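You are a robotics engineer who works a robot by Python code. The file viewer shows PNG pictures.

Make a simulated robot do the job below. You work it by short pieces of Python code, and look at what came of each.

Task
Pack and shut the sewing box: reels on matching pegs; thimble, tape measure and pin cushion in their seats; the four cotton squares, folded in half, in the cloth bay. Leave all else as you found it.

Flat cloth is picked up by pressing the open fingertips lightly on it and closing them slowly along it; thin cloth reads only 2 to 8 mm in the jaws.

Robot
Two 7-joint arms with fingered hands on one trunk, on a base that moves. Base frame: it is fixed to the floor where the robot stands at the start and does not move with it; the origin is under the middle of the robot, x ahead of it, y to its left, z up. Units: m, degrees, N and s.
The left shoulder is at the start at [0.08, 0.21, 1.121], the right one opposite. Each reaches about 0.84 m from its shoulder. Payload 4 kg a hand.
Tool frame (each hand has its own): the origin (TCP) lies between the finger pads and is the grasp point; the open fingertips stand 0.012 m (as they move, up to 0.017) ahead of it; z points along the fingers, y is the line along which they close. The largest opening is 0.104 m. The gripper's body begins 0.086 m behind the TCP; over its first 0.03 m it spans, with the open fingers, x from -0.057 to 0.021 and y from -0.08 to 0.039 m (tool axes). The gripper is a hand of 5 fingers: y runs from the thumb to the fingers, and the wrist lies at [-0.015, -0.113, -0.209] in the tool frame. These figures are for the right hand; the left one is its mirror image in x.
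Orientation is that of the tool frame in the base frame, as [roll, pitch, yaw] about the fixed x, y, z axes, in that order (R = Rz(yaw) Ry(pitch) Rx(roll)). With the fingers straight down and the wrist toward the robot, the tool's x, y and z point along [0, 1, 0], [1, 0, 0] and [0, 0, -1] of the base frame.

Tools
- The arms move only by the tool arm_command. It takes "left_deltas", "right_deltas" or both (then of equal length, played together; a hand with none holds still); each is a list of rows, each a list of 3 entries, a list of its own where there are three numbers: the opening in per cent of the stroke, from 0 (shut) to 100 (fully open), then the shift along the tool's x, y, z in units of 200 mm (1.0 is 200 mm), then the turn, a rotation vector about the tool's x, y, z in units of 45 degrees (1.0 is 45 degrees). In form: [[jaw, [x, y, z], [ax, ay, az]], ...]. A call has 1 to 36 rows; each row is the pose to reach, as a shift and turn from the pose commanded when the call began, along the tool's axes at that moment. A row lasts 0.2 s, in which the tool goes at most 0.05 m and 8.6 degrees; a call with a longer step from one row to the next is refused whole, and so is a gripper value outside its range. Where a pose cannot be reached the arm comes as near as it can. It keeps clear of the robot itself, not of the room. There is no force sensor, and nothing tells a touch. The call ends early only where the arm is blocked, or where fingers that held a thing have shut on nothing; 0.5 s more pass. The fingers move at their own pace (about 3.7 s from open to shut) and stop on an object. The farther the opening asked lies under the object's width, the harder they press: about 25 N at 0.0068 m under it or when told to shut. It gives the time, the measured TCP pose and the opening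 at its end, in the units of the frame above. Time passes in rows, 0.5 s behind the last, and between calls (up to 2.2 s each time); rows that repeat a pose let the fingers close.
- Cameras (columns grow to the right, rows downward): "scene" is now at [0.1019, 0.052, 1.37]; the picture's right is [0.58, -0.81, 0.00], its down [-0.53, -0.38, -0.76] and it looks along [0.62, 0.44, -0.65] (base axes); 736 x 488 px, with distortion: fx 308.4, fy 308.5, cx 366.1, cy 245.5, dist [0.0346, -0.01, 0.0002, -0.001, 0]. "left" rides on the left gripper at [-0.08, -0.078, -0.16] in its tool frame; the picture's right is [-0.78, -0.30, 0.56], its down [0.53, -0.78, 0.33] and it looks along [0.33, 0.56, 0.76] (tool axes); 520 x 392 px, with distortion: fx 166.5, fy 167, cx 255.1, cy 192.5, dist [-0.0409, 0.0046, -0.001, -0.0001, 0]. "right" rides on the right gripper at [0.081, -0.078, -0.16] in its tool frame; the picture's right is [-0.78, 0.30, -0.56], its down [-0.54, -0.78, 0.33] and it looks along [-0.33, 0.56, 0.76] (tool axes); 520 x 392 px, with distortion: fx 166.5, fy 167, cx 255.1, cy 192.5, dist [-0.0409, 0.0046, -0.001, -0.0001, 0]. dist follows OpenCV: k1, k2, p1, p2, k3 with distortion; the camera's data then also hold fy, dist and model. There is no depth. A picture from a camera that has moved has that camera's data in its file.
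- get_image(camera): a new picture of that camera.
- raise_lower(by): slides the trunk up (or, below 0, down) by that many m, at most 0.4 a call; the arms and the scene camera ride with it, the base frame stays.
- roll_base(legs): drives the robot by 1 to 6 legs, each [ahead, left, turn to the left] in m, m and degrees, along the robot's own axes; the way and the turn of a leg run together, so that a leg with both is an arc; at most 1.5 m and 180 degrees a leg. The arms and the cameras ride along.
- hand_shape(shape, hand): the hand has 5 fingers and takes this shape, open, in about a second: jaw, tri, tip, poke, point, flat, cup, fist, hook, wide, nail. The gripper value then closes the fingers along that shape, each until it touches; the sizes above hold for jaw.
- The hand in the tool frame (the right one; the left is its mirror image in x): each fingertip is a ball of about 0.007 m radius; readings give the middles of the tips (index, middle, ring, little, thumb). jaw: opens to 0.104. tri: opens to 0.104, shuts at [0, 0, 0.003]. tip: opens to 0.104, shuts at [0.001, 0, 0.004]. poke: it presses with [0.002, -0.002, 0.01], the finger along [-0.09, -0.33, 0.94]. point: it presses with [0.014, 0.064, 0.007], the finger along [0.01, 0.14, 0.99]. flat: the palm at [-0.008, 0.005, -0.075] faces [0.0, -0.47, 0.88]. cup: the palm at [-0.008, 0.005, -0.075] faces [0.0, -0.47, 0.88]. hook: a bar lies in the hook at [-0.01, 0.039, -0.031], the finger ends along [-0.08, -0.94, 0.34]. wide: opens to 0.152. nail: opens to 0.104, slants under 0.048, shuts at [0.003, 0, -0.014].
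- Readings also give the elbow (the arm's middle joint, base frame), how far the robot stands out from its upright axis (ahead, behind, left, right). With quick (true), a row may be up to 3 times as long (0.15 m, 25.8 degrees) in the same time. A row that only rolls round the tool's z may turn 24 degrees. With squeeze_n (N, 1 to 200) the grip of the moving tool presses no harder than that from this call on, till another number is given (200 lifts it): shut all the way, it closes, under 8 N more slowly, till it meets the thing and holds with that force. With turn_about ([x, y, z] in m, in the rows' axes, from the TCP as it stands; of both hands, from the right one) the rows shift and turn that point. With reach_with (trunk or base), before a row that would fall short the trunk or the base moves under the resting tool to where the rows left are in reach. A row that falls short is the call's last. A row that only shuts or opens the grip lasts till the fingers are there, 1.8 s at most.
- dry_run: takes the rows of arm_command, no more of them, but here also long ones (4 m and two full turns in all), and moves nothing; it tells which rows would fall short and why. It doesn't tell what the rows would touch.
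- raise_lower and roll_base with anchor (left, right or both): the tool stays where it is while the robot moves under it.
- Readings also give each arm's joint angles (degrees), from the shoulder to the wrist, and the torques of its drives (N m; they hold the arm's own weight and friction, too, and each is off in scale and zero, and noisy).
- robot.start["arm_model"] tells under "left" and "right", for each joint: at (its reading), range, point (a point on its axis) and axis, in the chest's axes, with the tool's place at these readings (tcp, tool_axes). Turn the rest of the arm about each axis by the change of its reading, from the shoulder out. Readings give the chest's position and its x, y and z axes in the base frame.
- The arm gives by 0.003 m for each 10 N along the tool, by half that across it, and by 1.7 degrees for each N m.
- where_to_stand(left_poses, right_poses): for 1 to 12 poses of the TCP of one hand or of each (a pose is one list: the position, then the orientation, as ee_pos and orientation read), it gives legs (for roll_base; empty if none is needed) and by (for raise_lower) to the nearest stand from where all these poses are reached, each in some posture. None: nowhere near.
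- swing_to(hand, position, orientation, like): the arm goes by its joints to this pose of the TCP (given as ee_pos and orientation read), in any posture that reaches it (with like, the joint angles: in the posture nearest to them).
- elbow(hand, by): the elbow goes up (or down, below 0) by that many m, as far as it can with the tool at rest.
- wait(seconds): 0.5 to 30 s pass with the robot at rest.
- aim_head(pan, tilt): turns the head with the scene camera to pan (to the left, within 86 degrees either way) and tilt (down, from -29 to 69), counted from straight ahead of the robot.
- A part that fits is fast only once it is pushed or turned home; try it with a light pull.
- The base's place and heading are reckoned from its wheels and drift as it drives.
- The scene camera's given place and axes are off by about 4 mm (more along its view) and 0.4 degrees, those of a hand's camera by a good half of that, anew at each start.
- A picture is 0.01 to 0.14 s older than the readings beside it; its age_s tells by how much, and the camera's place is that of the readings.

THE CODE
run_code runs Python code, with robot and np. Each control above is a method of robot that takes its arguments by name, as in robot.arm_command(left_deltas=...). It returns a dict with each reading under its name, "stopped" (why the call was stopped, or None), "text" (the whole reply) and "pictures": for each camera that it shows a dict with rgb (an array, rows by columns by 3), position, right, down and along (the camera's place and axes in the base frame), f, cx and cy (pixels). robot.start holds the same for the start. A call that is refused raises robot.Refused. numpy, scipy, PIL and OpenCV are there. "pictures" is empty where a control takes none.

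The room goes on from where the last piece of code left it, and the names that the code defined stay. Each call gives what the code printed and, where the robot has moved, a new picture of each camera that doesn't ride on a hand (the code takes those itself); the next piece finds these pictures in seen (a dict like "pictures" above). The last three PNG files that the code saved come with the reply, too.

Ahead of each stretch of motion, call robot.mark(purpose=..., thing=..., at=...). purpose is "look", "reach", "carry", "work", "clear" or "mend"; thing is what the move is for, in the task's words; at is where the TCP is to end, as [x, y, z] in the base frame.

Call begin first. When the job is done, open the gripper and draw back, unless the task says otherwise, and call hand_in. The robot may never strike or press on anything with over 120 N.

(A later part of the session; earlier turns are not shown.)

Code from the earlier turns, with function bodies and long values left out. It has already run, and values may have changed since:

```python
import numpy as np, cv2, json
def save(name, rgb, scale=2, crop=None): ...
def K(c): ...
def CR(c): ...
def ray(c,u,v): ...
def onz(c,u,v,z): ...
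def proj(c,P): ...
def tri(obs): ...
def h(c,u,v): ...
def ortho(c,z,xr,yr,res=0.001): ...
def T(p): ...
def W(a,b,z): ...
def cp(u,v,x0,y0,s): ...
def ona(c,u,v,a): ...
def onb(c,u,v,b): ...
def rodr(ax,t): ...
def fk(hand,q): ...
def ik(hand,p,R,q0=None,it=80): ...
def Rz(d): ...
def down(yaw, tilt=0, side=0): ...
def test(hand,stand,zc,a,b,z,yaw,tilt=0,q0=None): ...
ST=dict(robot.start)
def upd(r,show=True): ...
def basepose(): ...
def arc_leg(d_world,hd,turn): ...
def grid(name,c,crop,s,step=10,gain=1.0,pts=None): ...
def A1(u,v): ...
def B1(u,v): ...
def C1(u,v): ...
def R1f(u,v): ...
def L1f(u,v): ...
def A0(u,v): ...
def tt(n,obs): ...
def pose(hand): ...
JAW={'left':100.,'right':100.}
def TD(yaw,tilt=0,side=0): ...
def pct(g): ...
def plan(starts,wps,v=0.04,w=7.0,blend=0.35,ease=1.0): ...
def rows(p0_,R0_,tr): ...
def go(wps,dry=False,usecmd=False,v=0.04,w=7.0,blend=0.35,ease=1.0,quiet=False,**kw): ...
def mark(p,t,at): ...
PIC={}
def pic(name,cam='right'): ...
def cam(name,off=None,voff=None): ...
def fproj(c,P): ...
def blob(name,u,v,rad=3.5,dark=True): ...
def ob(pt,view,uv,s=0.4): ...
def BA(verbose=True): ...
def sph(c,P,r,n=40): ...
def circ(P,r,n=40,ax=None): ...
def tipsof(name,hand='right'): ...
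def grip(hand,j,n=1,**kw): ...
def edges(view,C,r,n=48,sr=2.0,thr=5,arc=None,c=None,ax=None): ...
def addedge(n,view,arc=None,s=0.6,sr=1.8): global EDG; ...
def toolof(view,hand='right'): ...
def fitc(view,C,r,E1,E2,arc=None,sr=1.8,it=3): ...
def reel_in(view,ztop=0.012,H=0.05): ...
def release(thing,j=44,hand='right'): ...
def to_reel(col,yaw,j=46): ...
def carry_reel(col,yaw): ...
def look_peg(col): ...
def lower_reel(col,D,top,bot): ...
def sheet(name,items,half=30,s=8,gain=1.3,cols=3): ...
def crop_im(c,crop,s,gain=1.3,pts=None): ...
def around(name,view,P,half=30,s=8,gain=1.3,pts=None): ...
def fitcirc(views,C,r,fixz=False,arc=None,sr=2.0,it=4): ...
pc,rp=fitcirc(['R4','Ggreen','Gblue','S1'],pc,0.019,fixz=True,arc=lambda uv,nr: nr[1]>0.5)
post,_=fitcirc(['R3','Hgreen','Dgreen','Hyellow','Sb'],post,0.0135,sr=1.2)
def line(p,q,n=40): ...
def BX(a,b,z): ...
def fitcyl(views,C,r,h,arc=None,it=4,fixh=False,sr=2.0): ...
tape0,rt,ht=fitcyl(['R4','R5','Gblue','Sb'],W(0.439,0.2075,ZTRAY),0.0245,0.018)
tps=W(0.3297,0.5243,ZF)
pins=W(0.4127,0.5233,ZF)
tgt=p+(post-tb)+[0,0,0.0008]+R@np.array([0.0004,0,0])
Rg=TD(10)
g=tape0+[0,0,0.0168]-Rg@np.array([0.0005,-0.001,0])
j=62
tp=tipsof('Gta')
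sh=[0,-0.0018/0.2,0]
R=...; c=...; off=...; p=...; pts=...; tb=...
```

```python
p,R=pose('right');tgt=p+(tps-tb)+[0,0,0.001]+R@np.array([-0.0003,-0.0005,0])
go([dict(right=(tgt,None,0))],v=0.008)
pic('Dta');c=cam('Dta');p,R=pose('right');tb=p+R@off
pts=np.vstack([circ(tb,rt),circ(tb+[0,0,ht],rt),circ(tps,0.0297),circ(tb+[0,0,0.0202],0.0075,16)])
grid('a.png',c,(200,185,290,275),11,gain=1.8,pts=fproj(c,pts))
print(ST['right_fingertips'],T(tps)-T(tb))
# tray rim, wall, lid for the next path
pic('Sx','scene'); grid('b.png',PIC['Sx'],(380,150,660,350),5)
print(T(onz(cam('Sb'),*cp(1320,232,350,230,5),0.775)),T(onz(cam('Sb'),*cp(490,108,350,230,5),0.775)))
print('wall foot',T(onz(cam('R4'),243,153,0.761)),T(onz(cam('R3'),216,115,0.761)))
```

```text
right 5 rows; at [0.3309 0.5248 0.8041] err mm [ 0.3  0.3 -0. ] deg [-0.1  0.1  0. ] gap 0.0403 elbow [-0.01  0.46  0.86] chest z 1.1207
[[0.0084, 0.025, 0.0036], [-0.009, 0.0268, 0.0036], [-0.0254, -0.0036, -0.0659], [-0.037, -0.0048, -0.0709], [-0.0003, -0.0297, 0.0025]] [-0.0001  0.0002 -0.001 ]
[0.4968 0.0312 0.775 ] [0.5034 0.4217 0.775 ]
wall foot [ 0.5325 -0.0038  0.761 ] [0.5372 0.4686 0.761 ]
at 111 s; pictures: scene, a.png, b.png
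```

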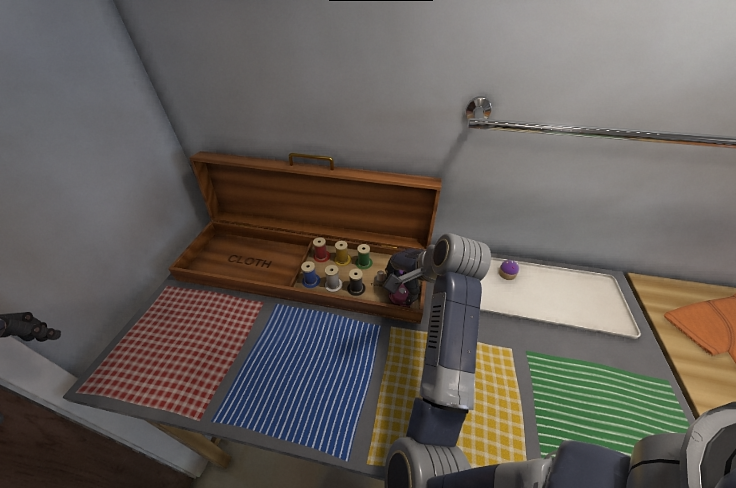

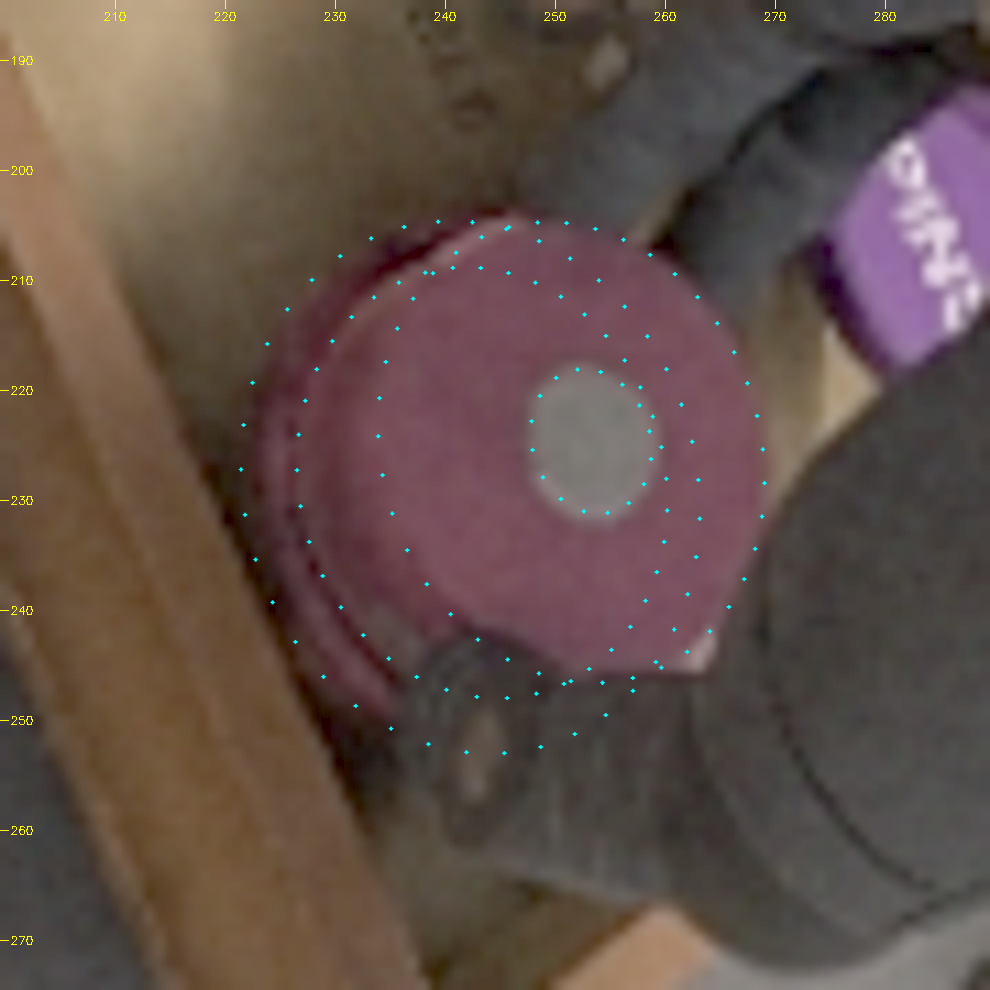

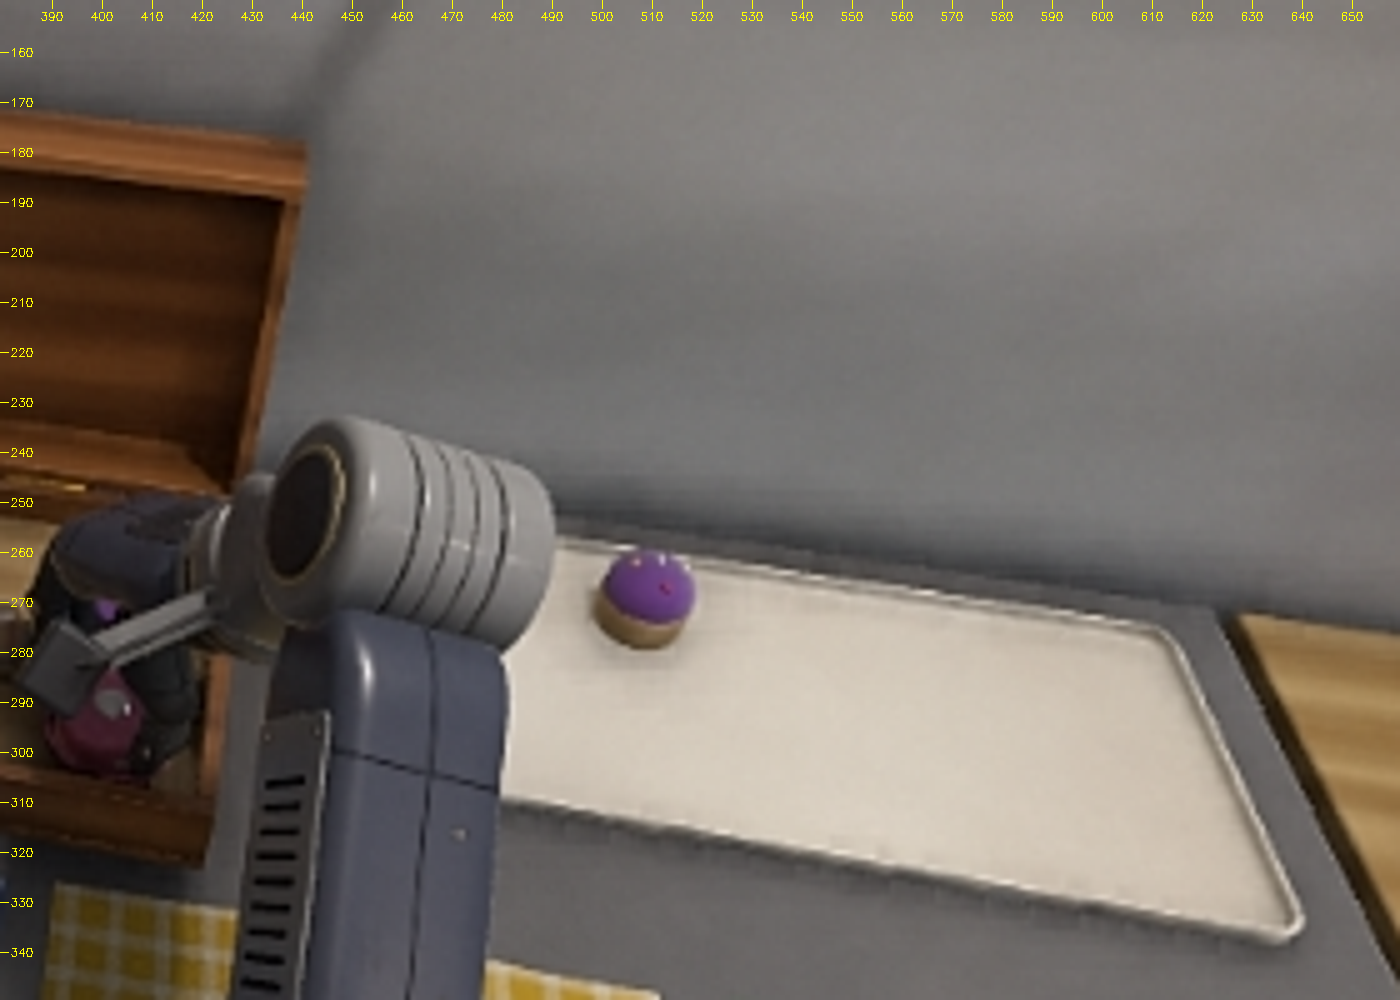

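```python
release('tape measure',50)
p,R=pose('right');Rg=TD(-35);g=pc+[0,0,0.0215]-Rg@np.array([0.0003,-0.001,0]);j=54
mark('reach','pin cushion',g)
go([dict(right=(p+[0,0,0.028],None,50),v=0.018),dict(right=(W(0.345,0.48,0.85),TD(28),j),v=0.03),dict(right=(W(0.44,0.30,0.848),Rg,j),w=7.5),dict(right=(g+[0,0,0.045],Rg,j),v=0.025),dict(right=(g,Rg,j),v=0.016)])
pic('Gpc');pic('Spc','scene');c=cam('Gpc');tp=tipsof('Gpc')
pts=np.vstack([sph(c,tp[i],0.007,20) for i in(0,1,4)]+[circ(pc,0.021),sph(c,pc+[0,0,0.021],0.0205)])
grid('a.png',c,(205,175,295,275),10,gain=1.3,pts=fproj(c,pts))
grid('b.png',PIC['Spc'],(290,225,430,320),8,gain=1.3)
p,R=pose('right');print(ST['right_fingertips'],R.T@(pc-p))
```

```text
gap 0.0518 [[0.0088, 0.0328, 0.004], [-0.0075, 0.0327, 0.0044], [-0.0247, -0.006, -0.0581], [-0.0361, -0.0065, -0.0652], [-0.0006, -0.0348, 0.0026]] t 112.4
right 17 rows; at [0.4654 0.2752 0.7891] err mm [ 0.4 -0.1  0.9] deg [-0.  -0.2 -0.2] gap 0.0554 elbow [0.11 0.45 0.91] chest z 1.121
[[0.0089, 0.0346, 0.0046], [-0.008, 0.0348, 0.0037], [-0.0248, -0.0073, -0.0551], [-0.036, -0.0091, -0.0615], [0.0002, -0.0355, 0.0034]] [ 0.0002 -0.0014  0.0224]
at 116 s; pictures: scene, a.png, b.png
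```

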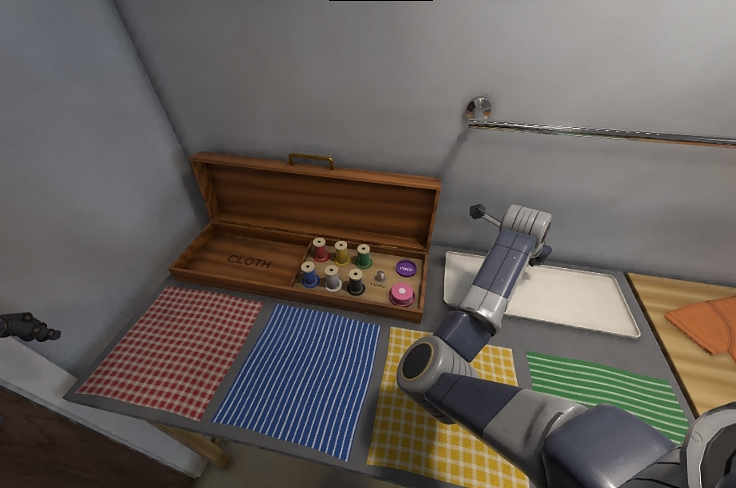

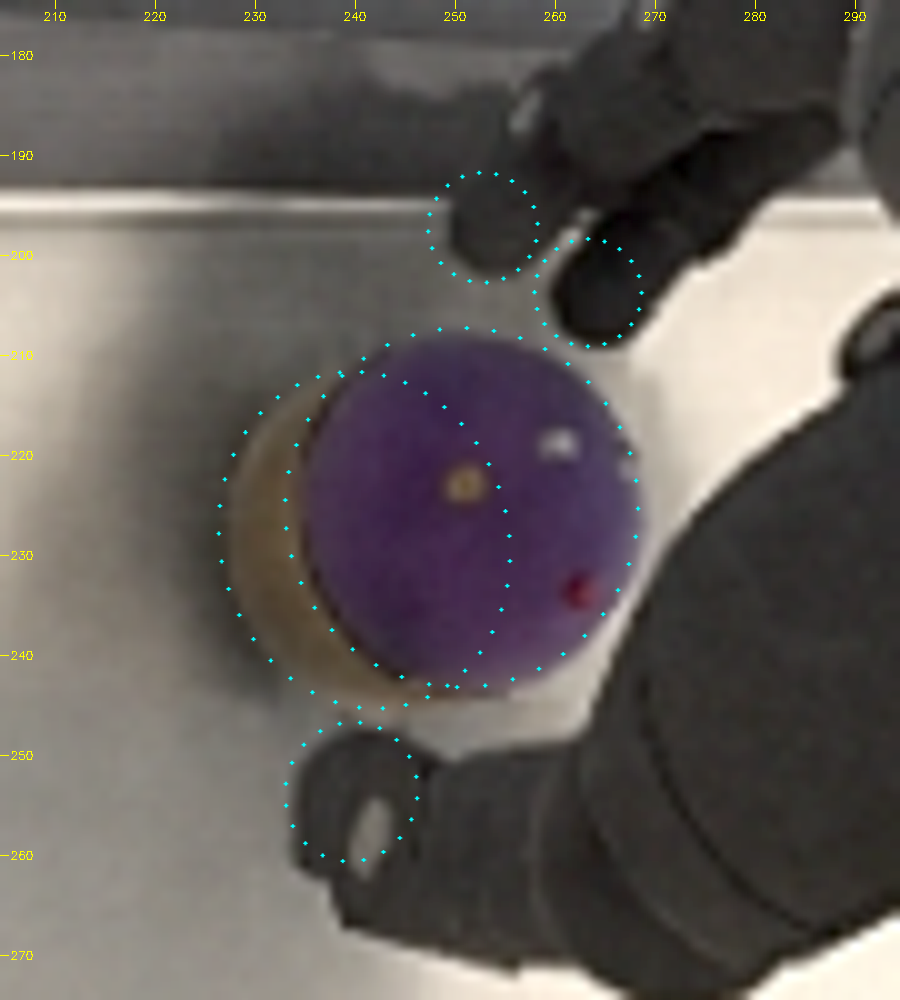

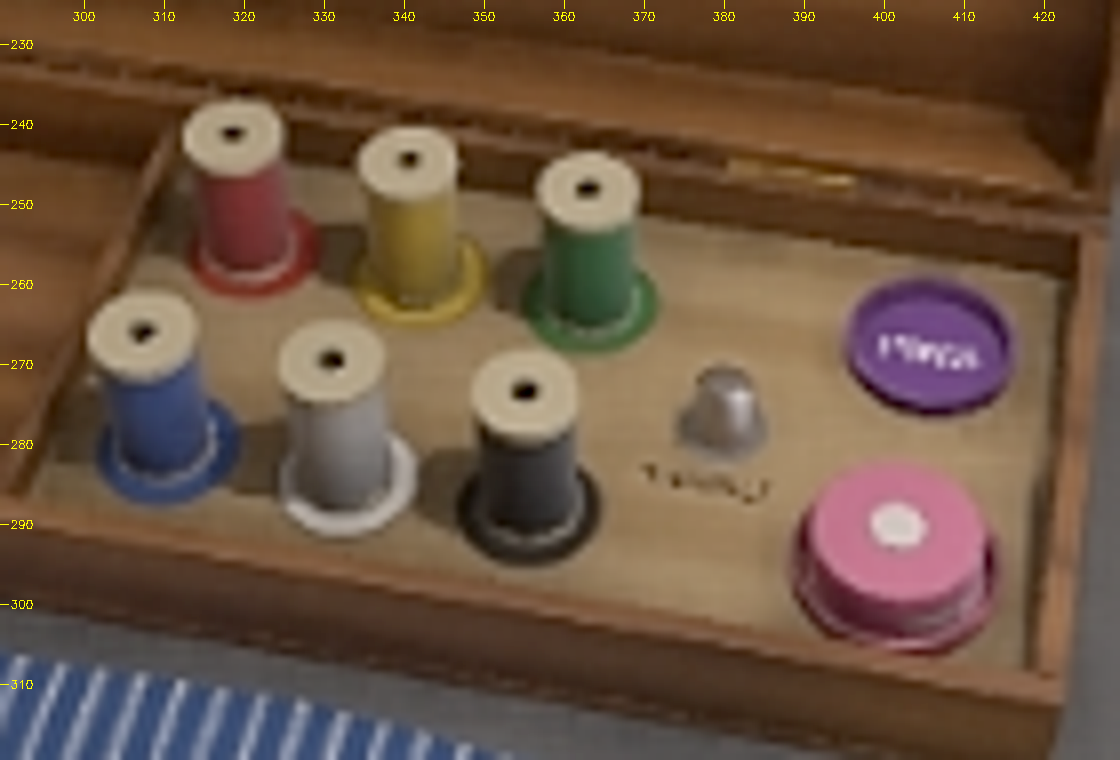

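```python
sh=[0,0,0.0025/0.2]
r=upd(robot.arm_command(right_deltas=[[50,sh,[0,0,0]],[0,sh,[0,0,0]]],squeeze_n=10)); JAW['right']=0
print(ST['right_finger_gap'],ST['right_fingertips'])
if 0.026<ST['right_finger_gap']<0.046:
    p,R=pose('right');off=R.T@(pc-p);print(off);Rp=TD(-35);hov=pins+[0,0,0.026]-Rp@off
    mark('carry','pin cushion',hov-[0,0,0.026])
    go([dict(right=(p+[0,0,0.025],None,0),v=0.018),dict(right=(W(0.43,0.32,0.845),None,0),v=0.03),dict(right=(W(0.395,0.42,0.852),Rp,0),v=0.035),dict(right=(W(0.398,0.505,0.85),Rp,0),v=0.03),dict(right=(hov,Rp,0),v=0.015)])
    pic('Hpc');c=cam('Hpc');p,R=pose('right');tb=p+R@off
    pts=np.vstack([circ(tb,0.0205),sph(c,tb+[0,0,0.021],0.02),circ(pins,0.0258)])
    grid('a.png',c,(200,185,290,275),11,gain=1.8,pts=fproj(c,pts))
    print(ST['right_fingertips'],T(pins)-T(tb))
```

```text
0.036 [[0.0091, 0.0256, 0.0034], [-0.0081, 0.0248, 0.0044], [-0.0246, -0.0066, -0.0596], [-0.0361, -0.0067, -0.0661], [0.0, -0.0264, 0.0028]]
[ 0.0005 -0.0014  0.0202]
right 13 rows; at [0.4135 0.5225 0.8325] err mm [-0.   0.3  0.1] deg [-0.2  0.1  0. ] gap 0.0356 elbow [0.04 0.53 0.93] chest z 1.1204
[[0.0086, 0.0235, 0.0041], [-0.0081, 0.0248, 0.0044], [-0.0239, -0.0049, -0.0662], [-0.0375, -0.0049, -0.0704], [0.0, -0.0264, 0.0028]] [-0.0001 -0.0003 -0.0261]
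at 121 s; pictures: scene, a.png
```

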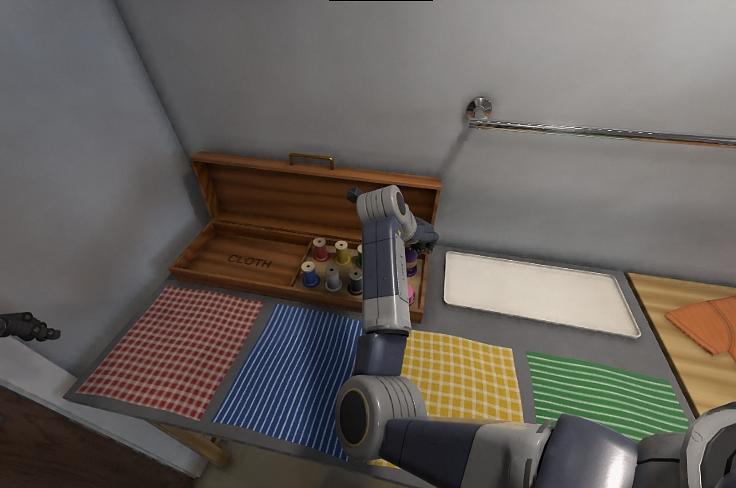

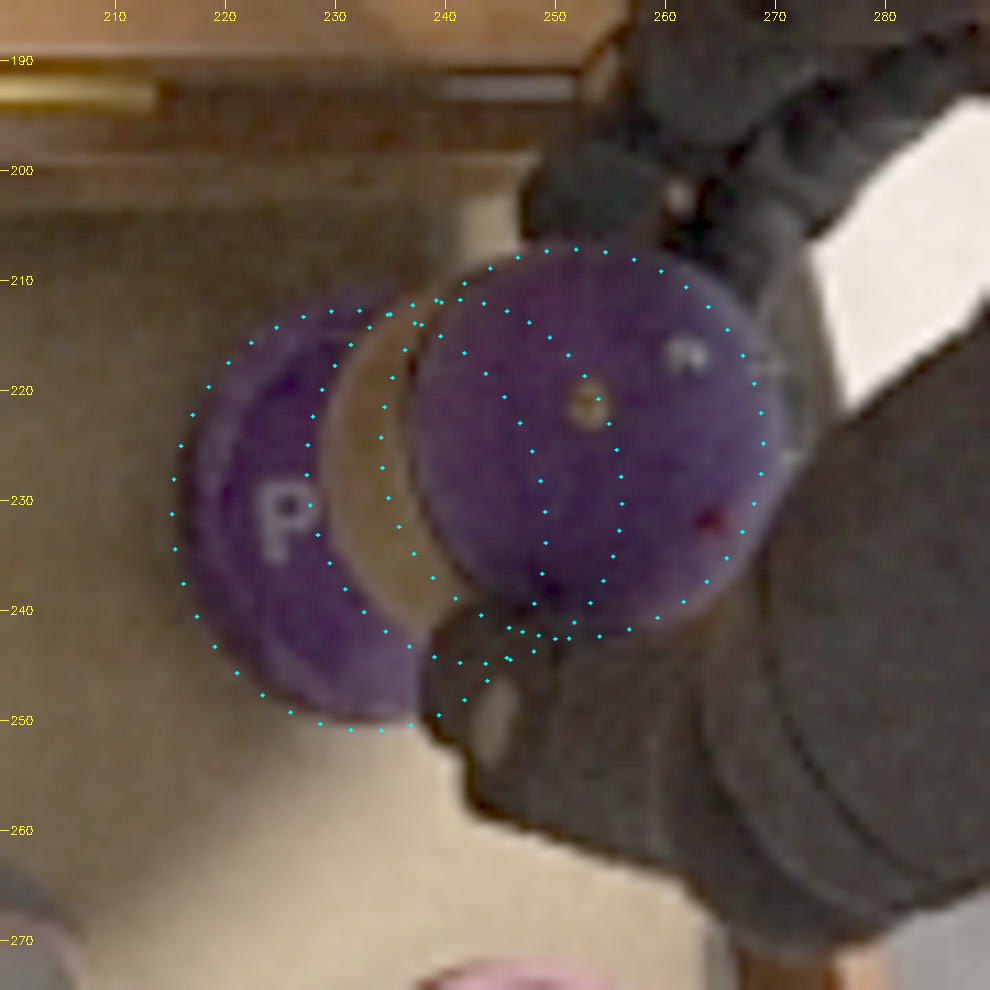

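```python
p,R=pose('right');tgt=p+(pins-tb)+[0,0,0.0008]
go([dict(right=(tgt,None,0))],v=0.008)
pic('Dpc');c=cam('Dpc');p,R=pose('right');tb=p+R@off
pts=np.vstack([circ(tb,0.0205),sph(c,tb+[0,0,0.021],0.02),circ(pins,0.0258)])
grid('a.png',c,(200,185,290,275),8,gain=1.8,pts=fproj(c,pts))
def orthoT(view,z,ar,br,res=0.001,gain=1.0,ticks=0.05):
    c=cam(view) if isinstance(view,str) else view
    aa=np.arange(ar[1],ar[0],-res);bb=np.arange(br[1],br[0],-res);Aa,Bb=np.meshgrid(aa,bb,indexing='ij')
    P=W(0,0,z)+Aa.reshape(-1,1)*(W(1,0,0)-W(0,0,0))+Bb.reshape(-1,1)*(W(0,1,0)-W(0,0,0))
    uv=fproj(c,P);Q=(P-c['position'])@CR(c);uv[(Q[:,2]<0.02)|((Q[:,0]**2+Q[:,1]**2)>5.5*Q[:,2]**2)]=-10
    o=cv2.remap(np.asarray(c['rgb']).astype(np.uint8),uv[:,0].reshape(Aa.shape).astype(np.float32),uv[:,1].reshape(Aa.shape).astype(np.float32),cv2.INTER_CUBIC)
    o=np.ascontiguousarray((255*(o/255.)**(1/gain)).astype(np.uint8))
    if ticks:
        for a in np.arange(np.ceil(ar[0]/ticks)*ticks,ar[1],ticks):
            i=int(round((ar[1]-a)/res));cv2.line(o,(0,i),(10,i),(255,255,0),1);cv2.putText(o,'%.2f'%a,(12,i+4),0,0.38,(255,255,0),1)
            for b in np.arange(np.ceil(br[0]/ticks)*ticks,br[1],ticks): cv2.circle(o,(int(round((br[1]-b)/res)),i),1,(0,255,255),-1)
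        for b in np.arange(np.ceil(br[0]/ticks)*ticks,br[1],ticks):
            j=int(round((br[1]-b)/res));cv2.line(o,(j,0),(j,10),(255,255,0),1);cv2.putText(o,'%.2f'%b,(j-14,22),0,0.38,(255,255,0),1)
    return o
save('b.png',orthoT('S1',0.762,(-0.05,0.55),(-0.03,1.17),0.0008,1.2),1)
save('c.png',orthoT('Spc',0.762,(-0.05,0.55),(0.4,1.17),0.0006,1.3),1)
```

```text
right 5 rows; at [0.4136 0.5226 0.8066] err mm [ 0.1  0.4 -0.6] deg [-0.1  0.   0. ] gap 0.0356 elbow [0.03 0.52 0.92] chest z 1.1204
at 122 s; pictures: scene, a.png, b.png, c.png
```

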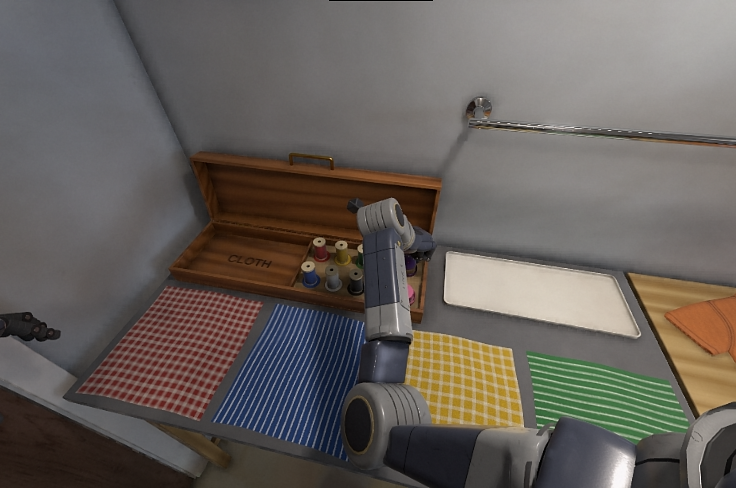

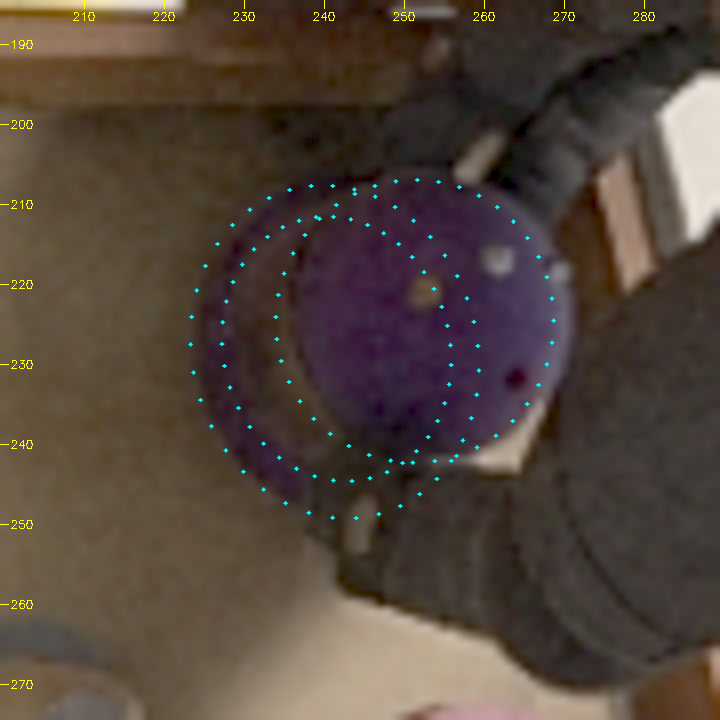

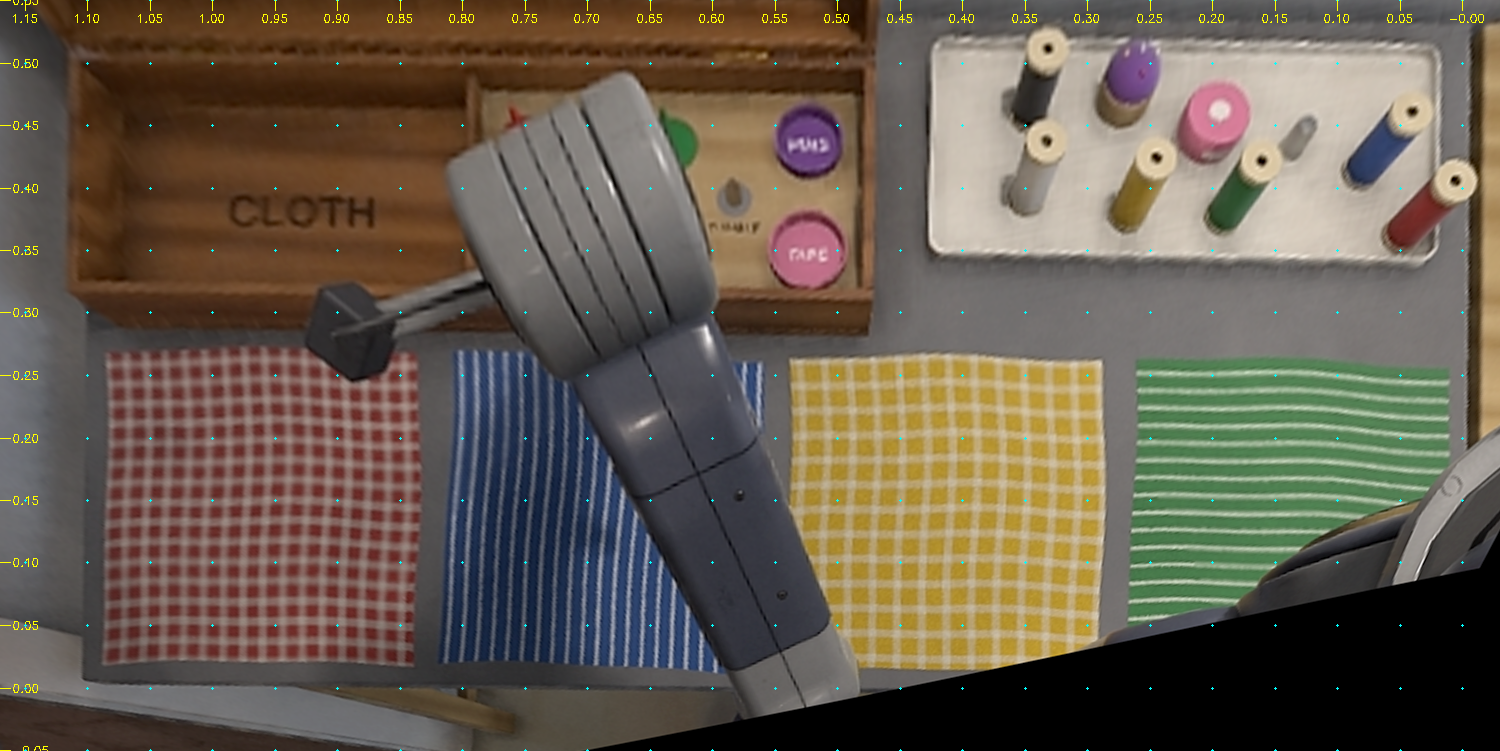

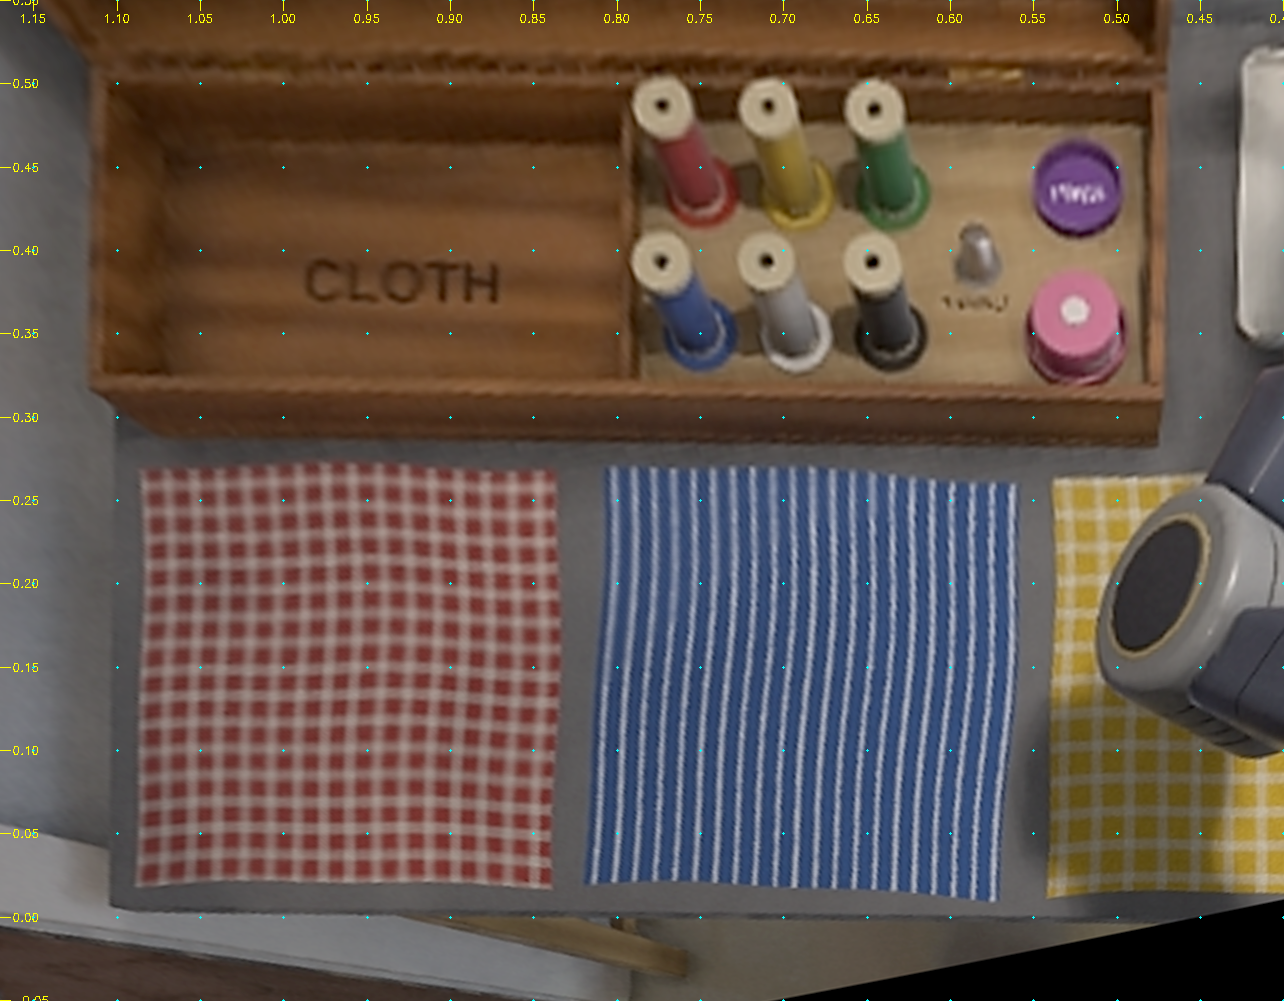

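```python
pic('Lw','left');pic('Sw','scene')
grid('a.png',PIC['Lw'],(0,0,520,392),2.8,step=20,gain=1.6)
grid('b.png',PIC['Sw'],(0,0,400,488),2.6,step=20,gain=1.6)
grid('c.png',PIC['R7'],(0,0,420,330),3.4,step=20,gain=1.6)
```

```text
at 122 s; pictures: a.png, b.png, c.png
```

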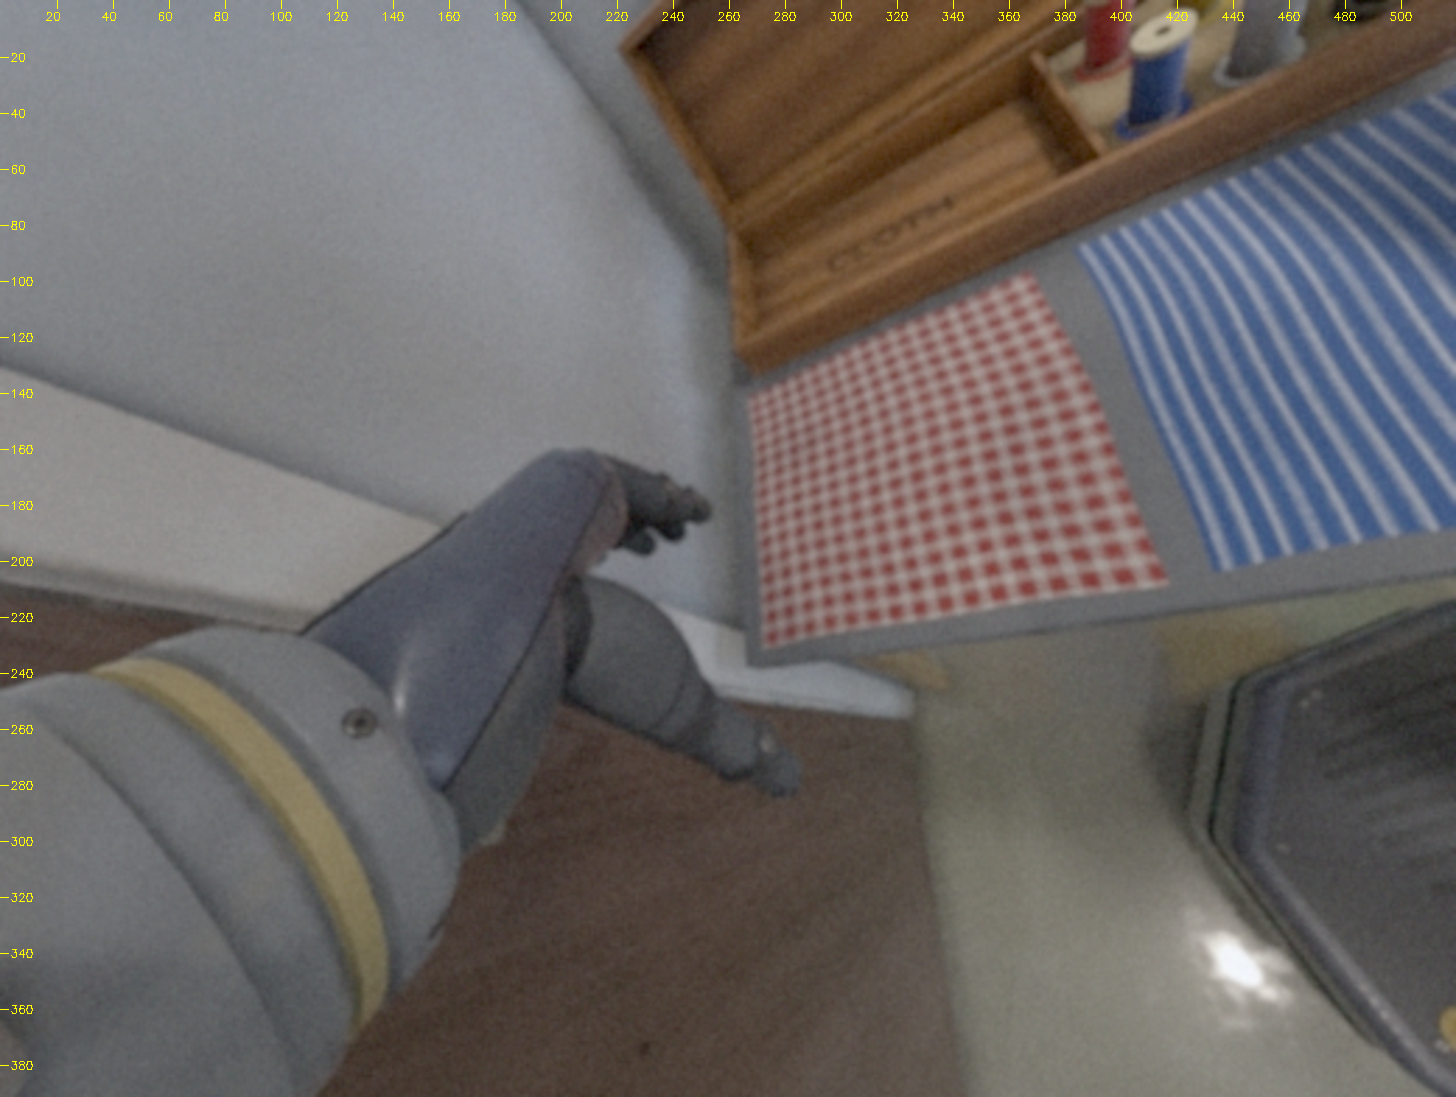

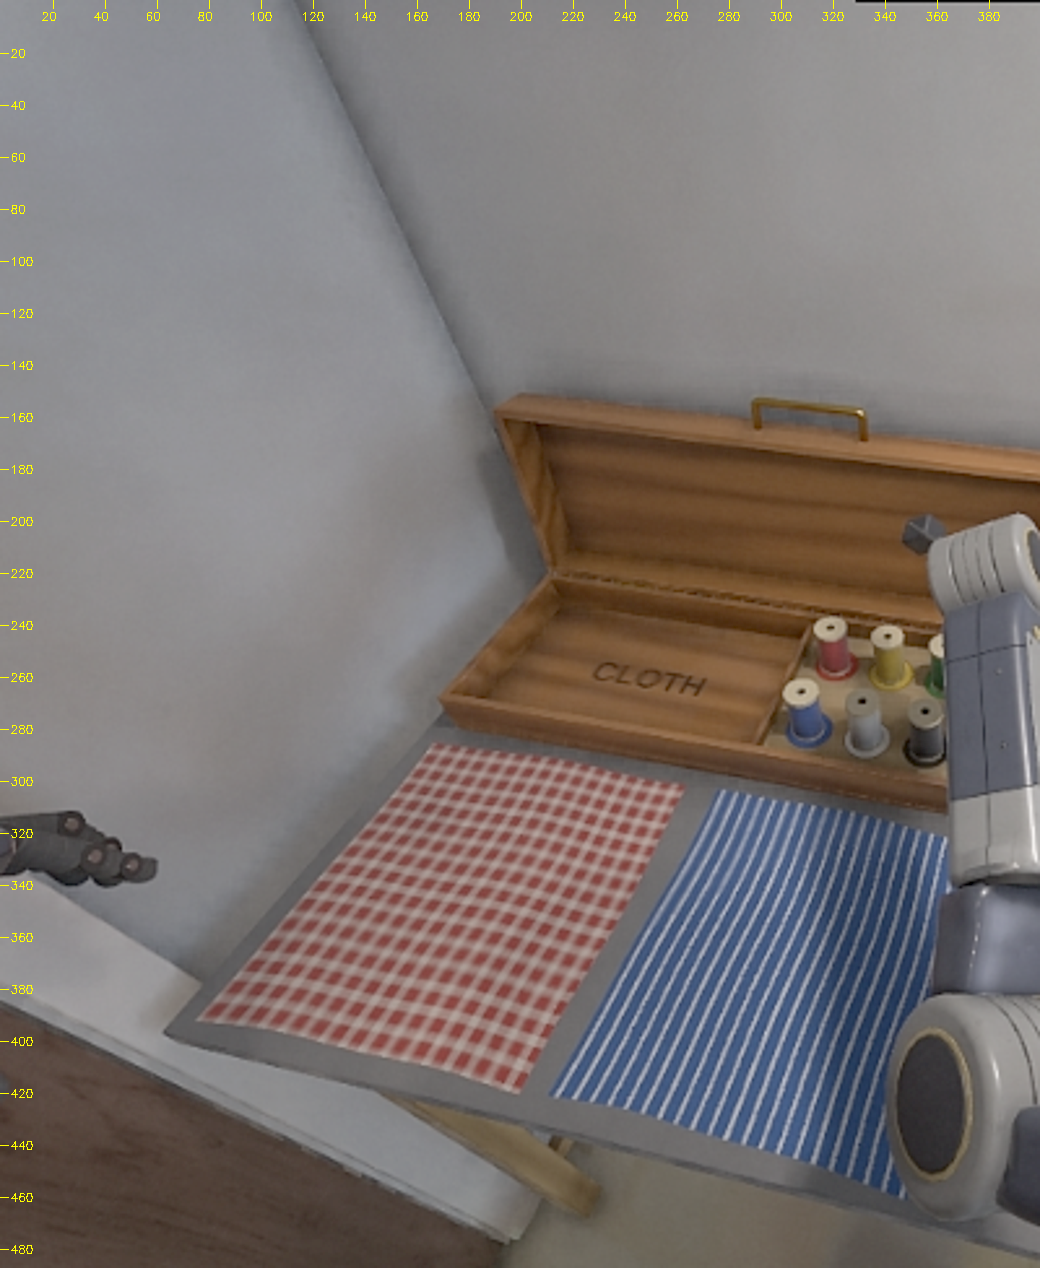

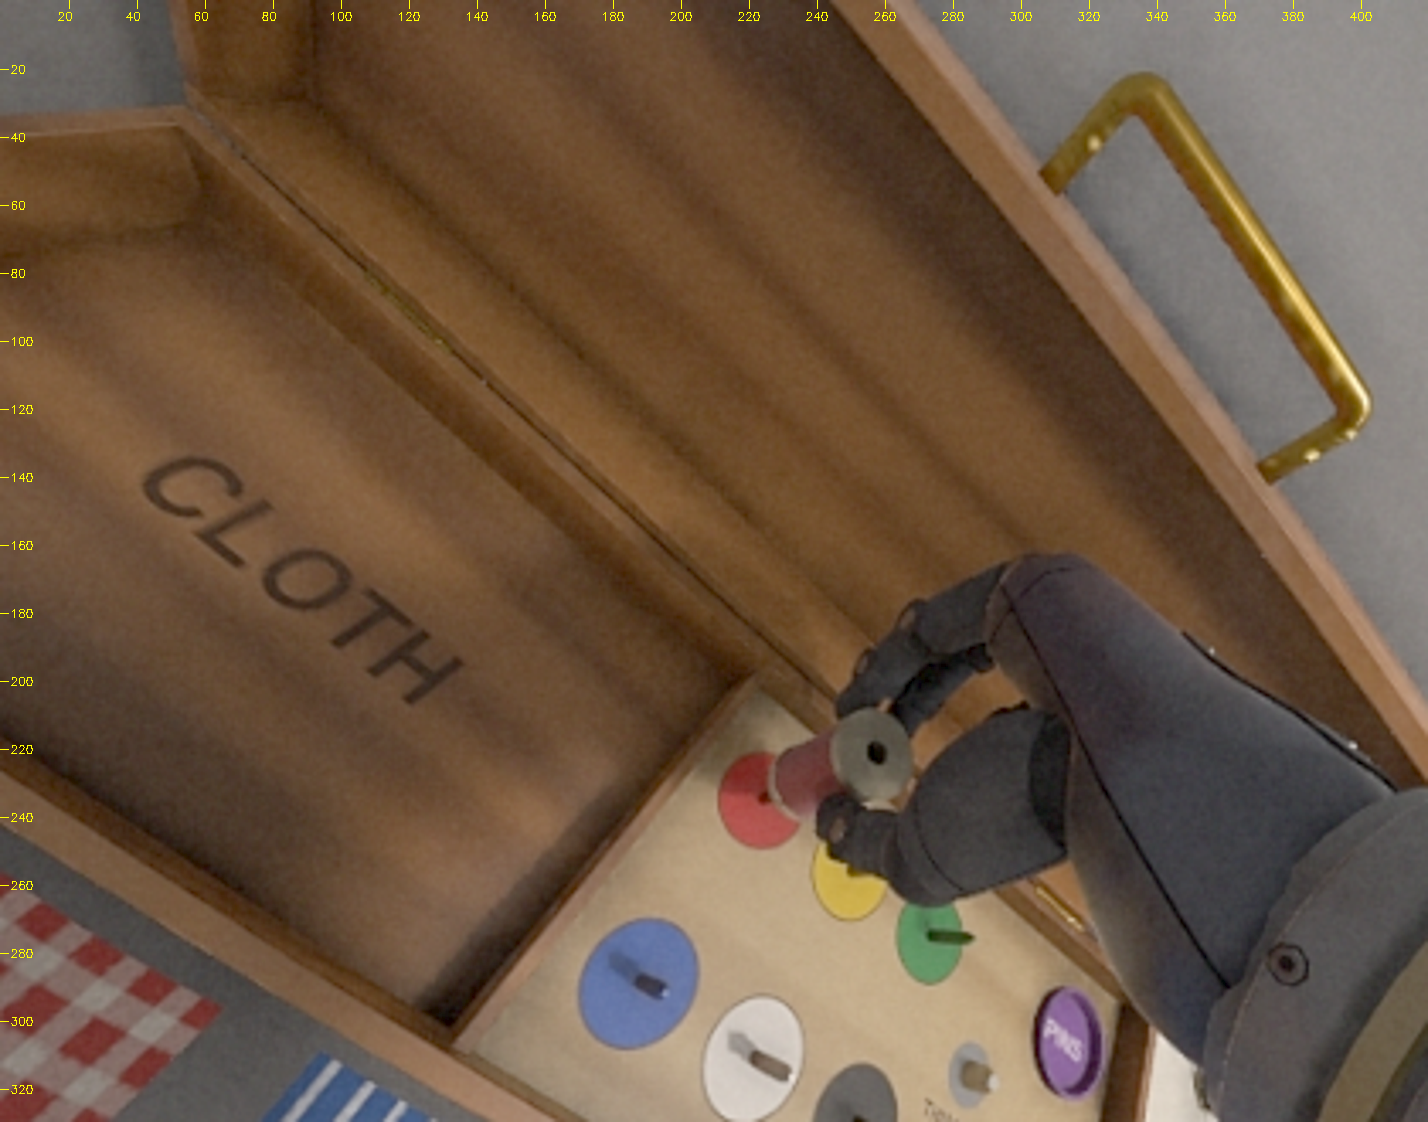

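```python
def Lw(u,v): return (cam('Lw'),*cp(u,v,0,0,2.8))
def Sw(u,v): return (cam('Sw'),*cp(u,v,0,0,2.6))
def R7f(u,v): return (cam('R7'),*cp(u,v,0,0,3.4))
def R1g(u,v): return (cam('R1'),*cp(u,v,0,0,2.5))
def vline(o1,o2):
    p1,d1=ray(*o1);p2,d2=ray(*o2);t=np.linalg.solve(np.array([d1[:2],-d2[:2]]).T,(p2-p1)[:2]);return T(p1+t[0]*d1),T(p2+t[1]*d2)
print('wall corner',vline(Lw(545,40),Sw(330,85)),vline(Lw(620,150),Sw(460,345)))
print('frame far edge',vline(Lw(100,402),Sw(120,935)), vline(Lw(400,508),Sw(190,980)))
print('frame near edge',vline(Lw(100,585),Sw(100,1035)))
tt('frame foot',[Lw(912,716),Sw(510,1243)]); print(T(onz(*Lw(912,716),0)),T(onz(*Sw(510,1243),0)),T(onz(*Lw(968,1090),0)),T(onz(*Lw(916,720),0)))
tt('leg foot',[Lw(945,688),Sw(590,1215)])
print('door thing',T(onb(*Lw(495,838),1.12)),T(onb(*Lw(495,838),1.18)),T(onb(*Lw(645,1048),1.18)), T(cam('Lw')['position']))
tt('bay BL top',[R7f(181,126),Sw(556,582),R1g(444,62)])
tt('bay BL bottom',[R7f(205,222),Sw(563,611),R1g(440,97)])
tt('divider back',[R7f(757,675),Sw(812,622),R1g(626,311)])
tt('divider front',[R7f(455,1030),Sw(760,741),R1g(518,358)])
tt('H foot',[R7f(418,703),Sw(697,696),R1g(496,277)])
tt('red FR',[R7f(222,1008),Sw(686,787),R1g(424,348)])
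tt('blue FL',[R7f(320,1051),Sw(722,790),R1g(458,378)])
tt('box NL top',[R1g(232,26),Sw(439,699)])
tt('handle L',[R7f(1143,93),Sw(756,402),R1g(796,55)])
tt('handle R',[R7f(1353,406),Sw(863,412),R1g(874,167)])
tt('handle L foot',[R7f(1048,184),Sw(757,429),R1g(772,83)])
tt('handle R foot',[R7f(1264,475),Sw(864,440),R1g(846,192)])
tt('lid L top',[Lw(620,48),Sw(494,411)])
tt('lid L bot',[R7f(187,92),Sw(552,572),R1g(450,47)])
```

```text
wall corner (array([0.5517, 1.1421, 1.0135]), array([0.5517, 1.1421, 1.2167])) (array([0.5782, 1.1583, 0.8974]), array([0.5782, 1.1583, 0.996 ]))
frame far edge (array([0.0466, 1.1347, 1.1074]), array([0.0466, 1.1347, 0.8172])) (array([0.0432, 1.124 , 1.0198]), array([0.0432, 1.124 , 0.7545]))
frame near edge (array([0.0072, 1.2106, 1.0875]), array([0.0072, 1.2106, 0.6988]))
frame foot [-0.0077  1.1333  0.0375] [0.0021, 0.0021]
[-0.0039  1.1408  0.    ] [-0.0075  1.1507  0.    ] [-0.6003  1.1506  0.    ] [-0.0123  1.1342  0.    ]
leg foot [ 0.045   1.0681 -0.0181] [0.0024, 0.0024]
door thing [-0.1524  1.1046  0.9543] [-0.1447  1.1649  0.9139] [-0.2776  1.2047  0.7851] [-0.0539  0.9163  1.0915]
bay BL top [0.4586 1.0636 0.8025] [0.0033, 0.0035, 0.002]
bay BL bottom [0.4511 1.0576 0.7734] [0.0022, 0.0045, 0.0027]
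divider back [0.4557 0.7784 0.7932] [0.0013, 0.004, 0.0037]
divider front [0.2986 0.7799 0.8006] [0.0044, 0.0071, 0.0031]
H foot [0.3647 0.8676 0.7677] [0.0007, 0.0006, 0.0002]
red FR [0.2669 0.8371 0.76  ] [0.0003, 0.0008, 0.0007]
blue FL [0.2706 0.8055 0.7604] [0.0026, 0.0012, 0.0015]
box NL top [0.2835 1.0659 0.8112] [0.0001, 0.0001]
handle L [0.5113 0.8195 1.0076] [0.0002, 0.0002, 0.0002]
handle R [0.5167 0.7235 1.0071] [0.0008, 0.001, 0.0009]
handle L foot [0.5051 0.8204 0.9853] [0.0019, 0.0006, 0.0024]
handle R foot [0.5078 0.7224 0.9844] [0.0012, 0.0008, 0.0018]
lid L top [0.4903 1.0708 0.9814] [0.0002, 0.0002]
lid L bot [0.4643 1.0664 0.8126] [0.0024, 0.0031, 0.0016]
at 122 s; pictures: none, as the robot has not moved
```

```python
grid('a.png',PIC['Lw'],(140,250,220,330),10,gain=1.8)
release('pin cushion',44)
p,R=pose('right')
mark('clear','pin cushion',W(0.30,0.52,0.87))
go([dict(right=(p+[0,0,0.035],None,44),v=0.016),dict(right=(W(0.385,0.52,0.868),TD(-30),44),v=0.025),dict(right=(W(0.26,0.50,0.87),TD(-5),44))])
pic('Rq');pic('Sq','scene')
grid('b.png',PIC['Rq'],(60,60,300,230),5,gain=1.4)
mark('look','room beside the cloth bay',pose('right')[0])
r=upd(robot.aim_head(pan=35,tilt=45)); print(r['text'])
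```

```text
gap 0.0446 [[0.0088, 0.03, 0.0043], [-0.0089, 0.0296, 0.004], [-0.0249, -0.0073, -0.0588], [-0.0376, -0.0069, -0.0645], [-0.0009, -0.0303, 0.0038]] t 123.8
right 9 rows; at [0.2606 0.5    0.8702] err mm [0.6 0.  0.2] deg [-0.1 -0.1 -0.1] gap 0.045 elbow [-0.06  0.47  0.86] chest z 1.1202
clock: 127.7
left_ee_pos: [0.0784, 1.0797, 0.9301]
left_orientation: [-179.9, 0.2, 125.9]
left_finger_gap: 0.1037
left_shape: jaw
left_fingertips: [[-0.0061, 0.0581, 0.0028], [0.0114, 0.0585, 0.0035], [0.028, 0.0596, 0.0004], [0.0426, 0.0563, -0.0185], [-0.0003, -0.0592, 0.0015]]
left_joint angles: [92.8, 48.1, -46.5, 114.6, 61.3, -101.6, -8.1]
left_joint torques: [0.21, 8.35, 3.58, 2.67, 0.15, 0.9, 0.0]
left_elbow: [-0.163, 0.892, 0.9101]
right_ee_pos: [0.4817, 0.6589, 0.8703]
right_orientation: [179.9, 0.1, 101.6]
right_finger_gap: 0.045
right_shape: tri
right_fingertips: [[0.0088, 0.03, 0.0043], [-0.0089, 0.0296, 0.004], [-0.0251, -0.0061, -0.0559], [-0.0362, -0.0088, -0.0617], [-0.0009, -0.0303, 0.0038]]
right_joint angles: [-65.3, 32.6, 52.8, 118.7, -45.2, -97.3, 10.7]
right_joint torques: [-0.18, 5.51, -1.71, 4.39, -0.22, 1.12, 0.01]
right_elbow: [0.183, 0.539, 0.861]
trunk travel left (down, up): [-0.496, 0.344]
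robot x, y, heading: [0.0397, 0.5179, 35.5]
stands out: [0.5, 0.27, 0.5, 0.3]
chest position: [0.0403, 0.5191, 1.1202]
chest axes: [[0.8106, 0.5856, -0.0016], [-0.5856, 0.8106, -0.0014], [0.0004, 0.002, 1.0]]
head pan, tilt: [35.0, 44.9]
at 128 s; pictures: scene, a.png, b.png
```

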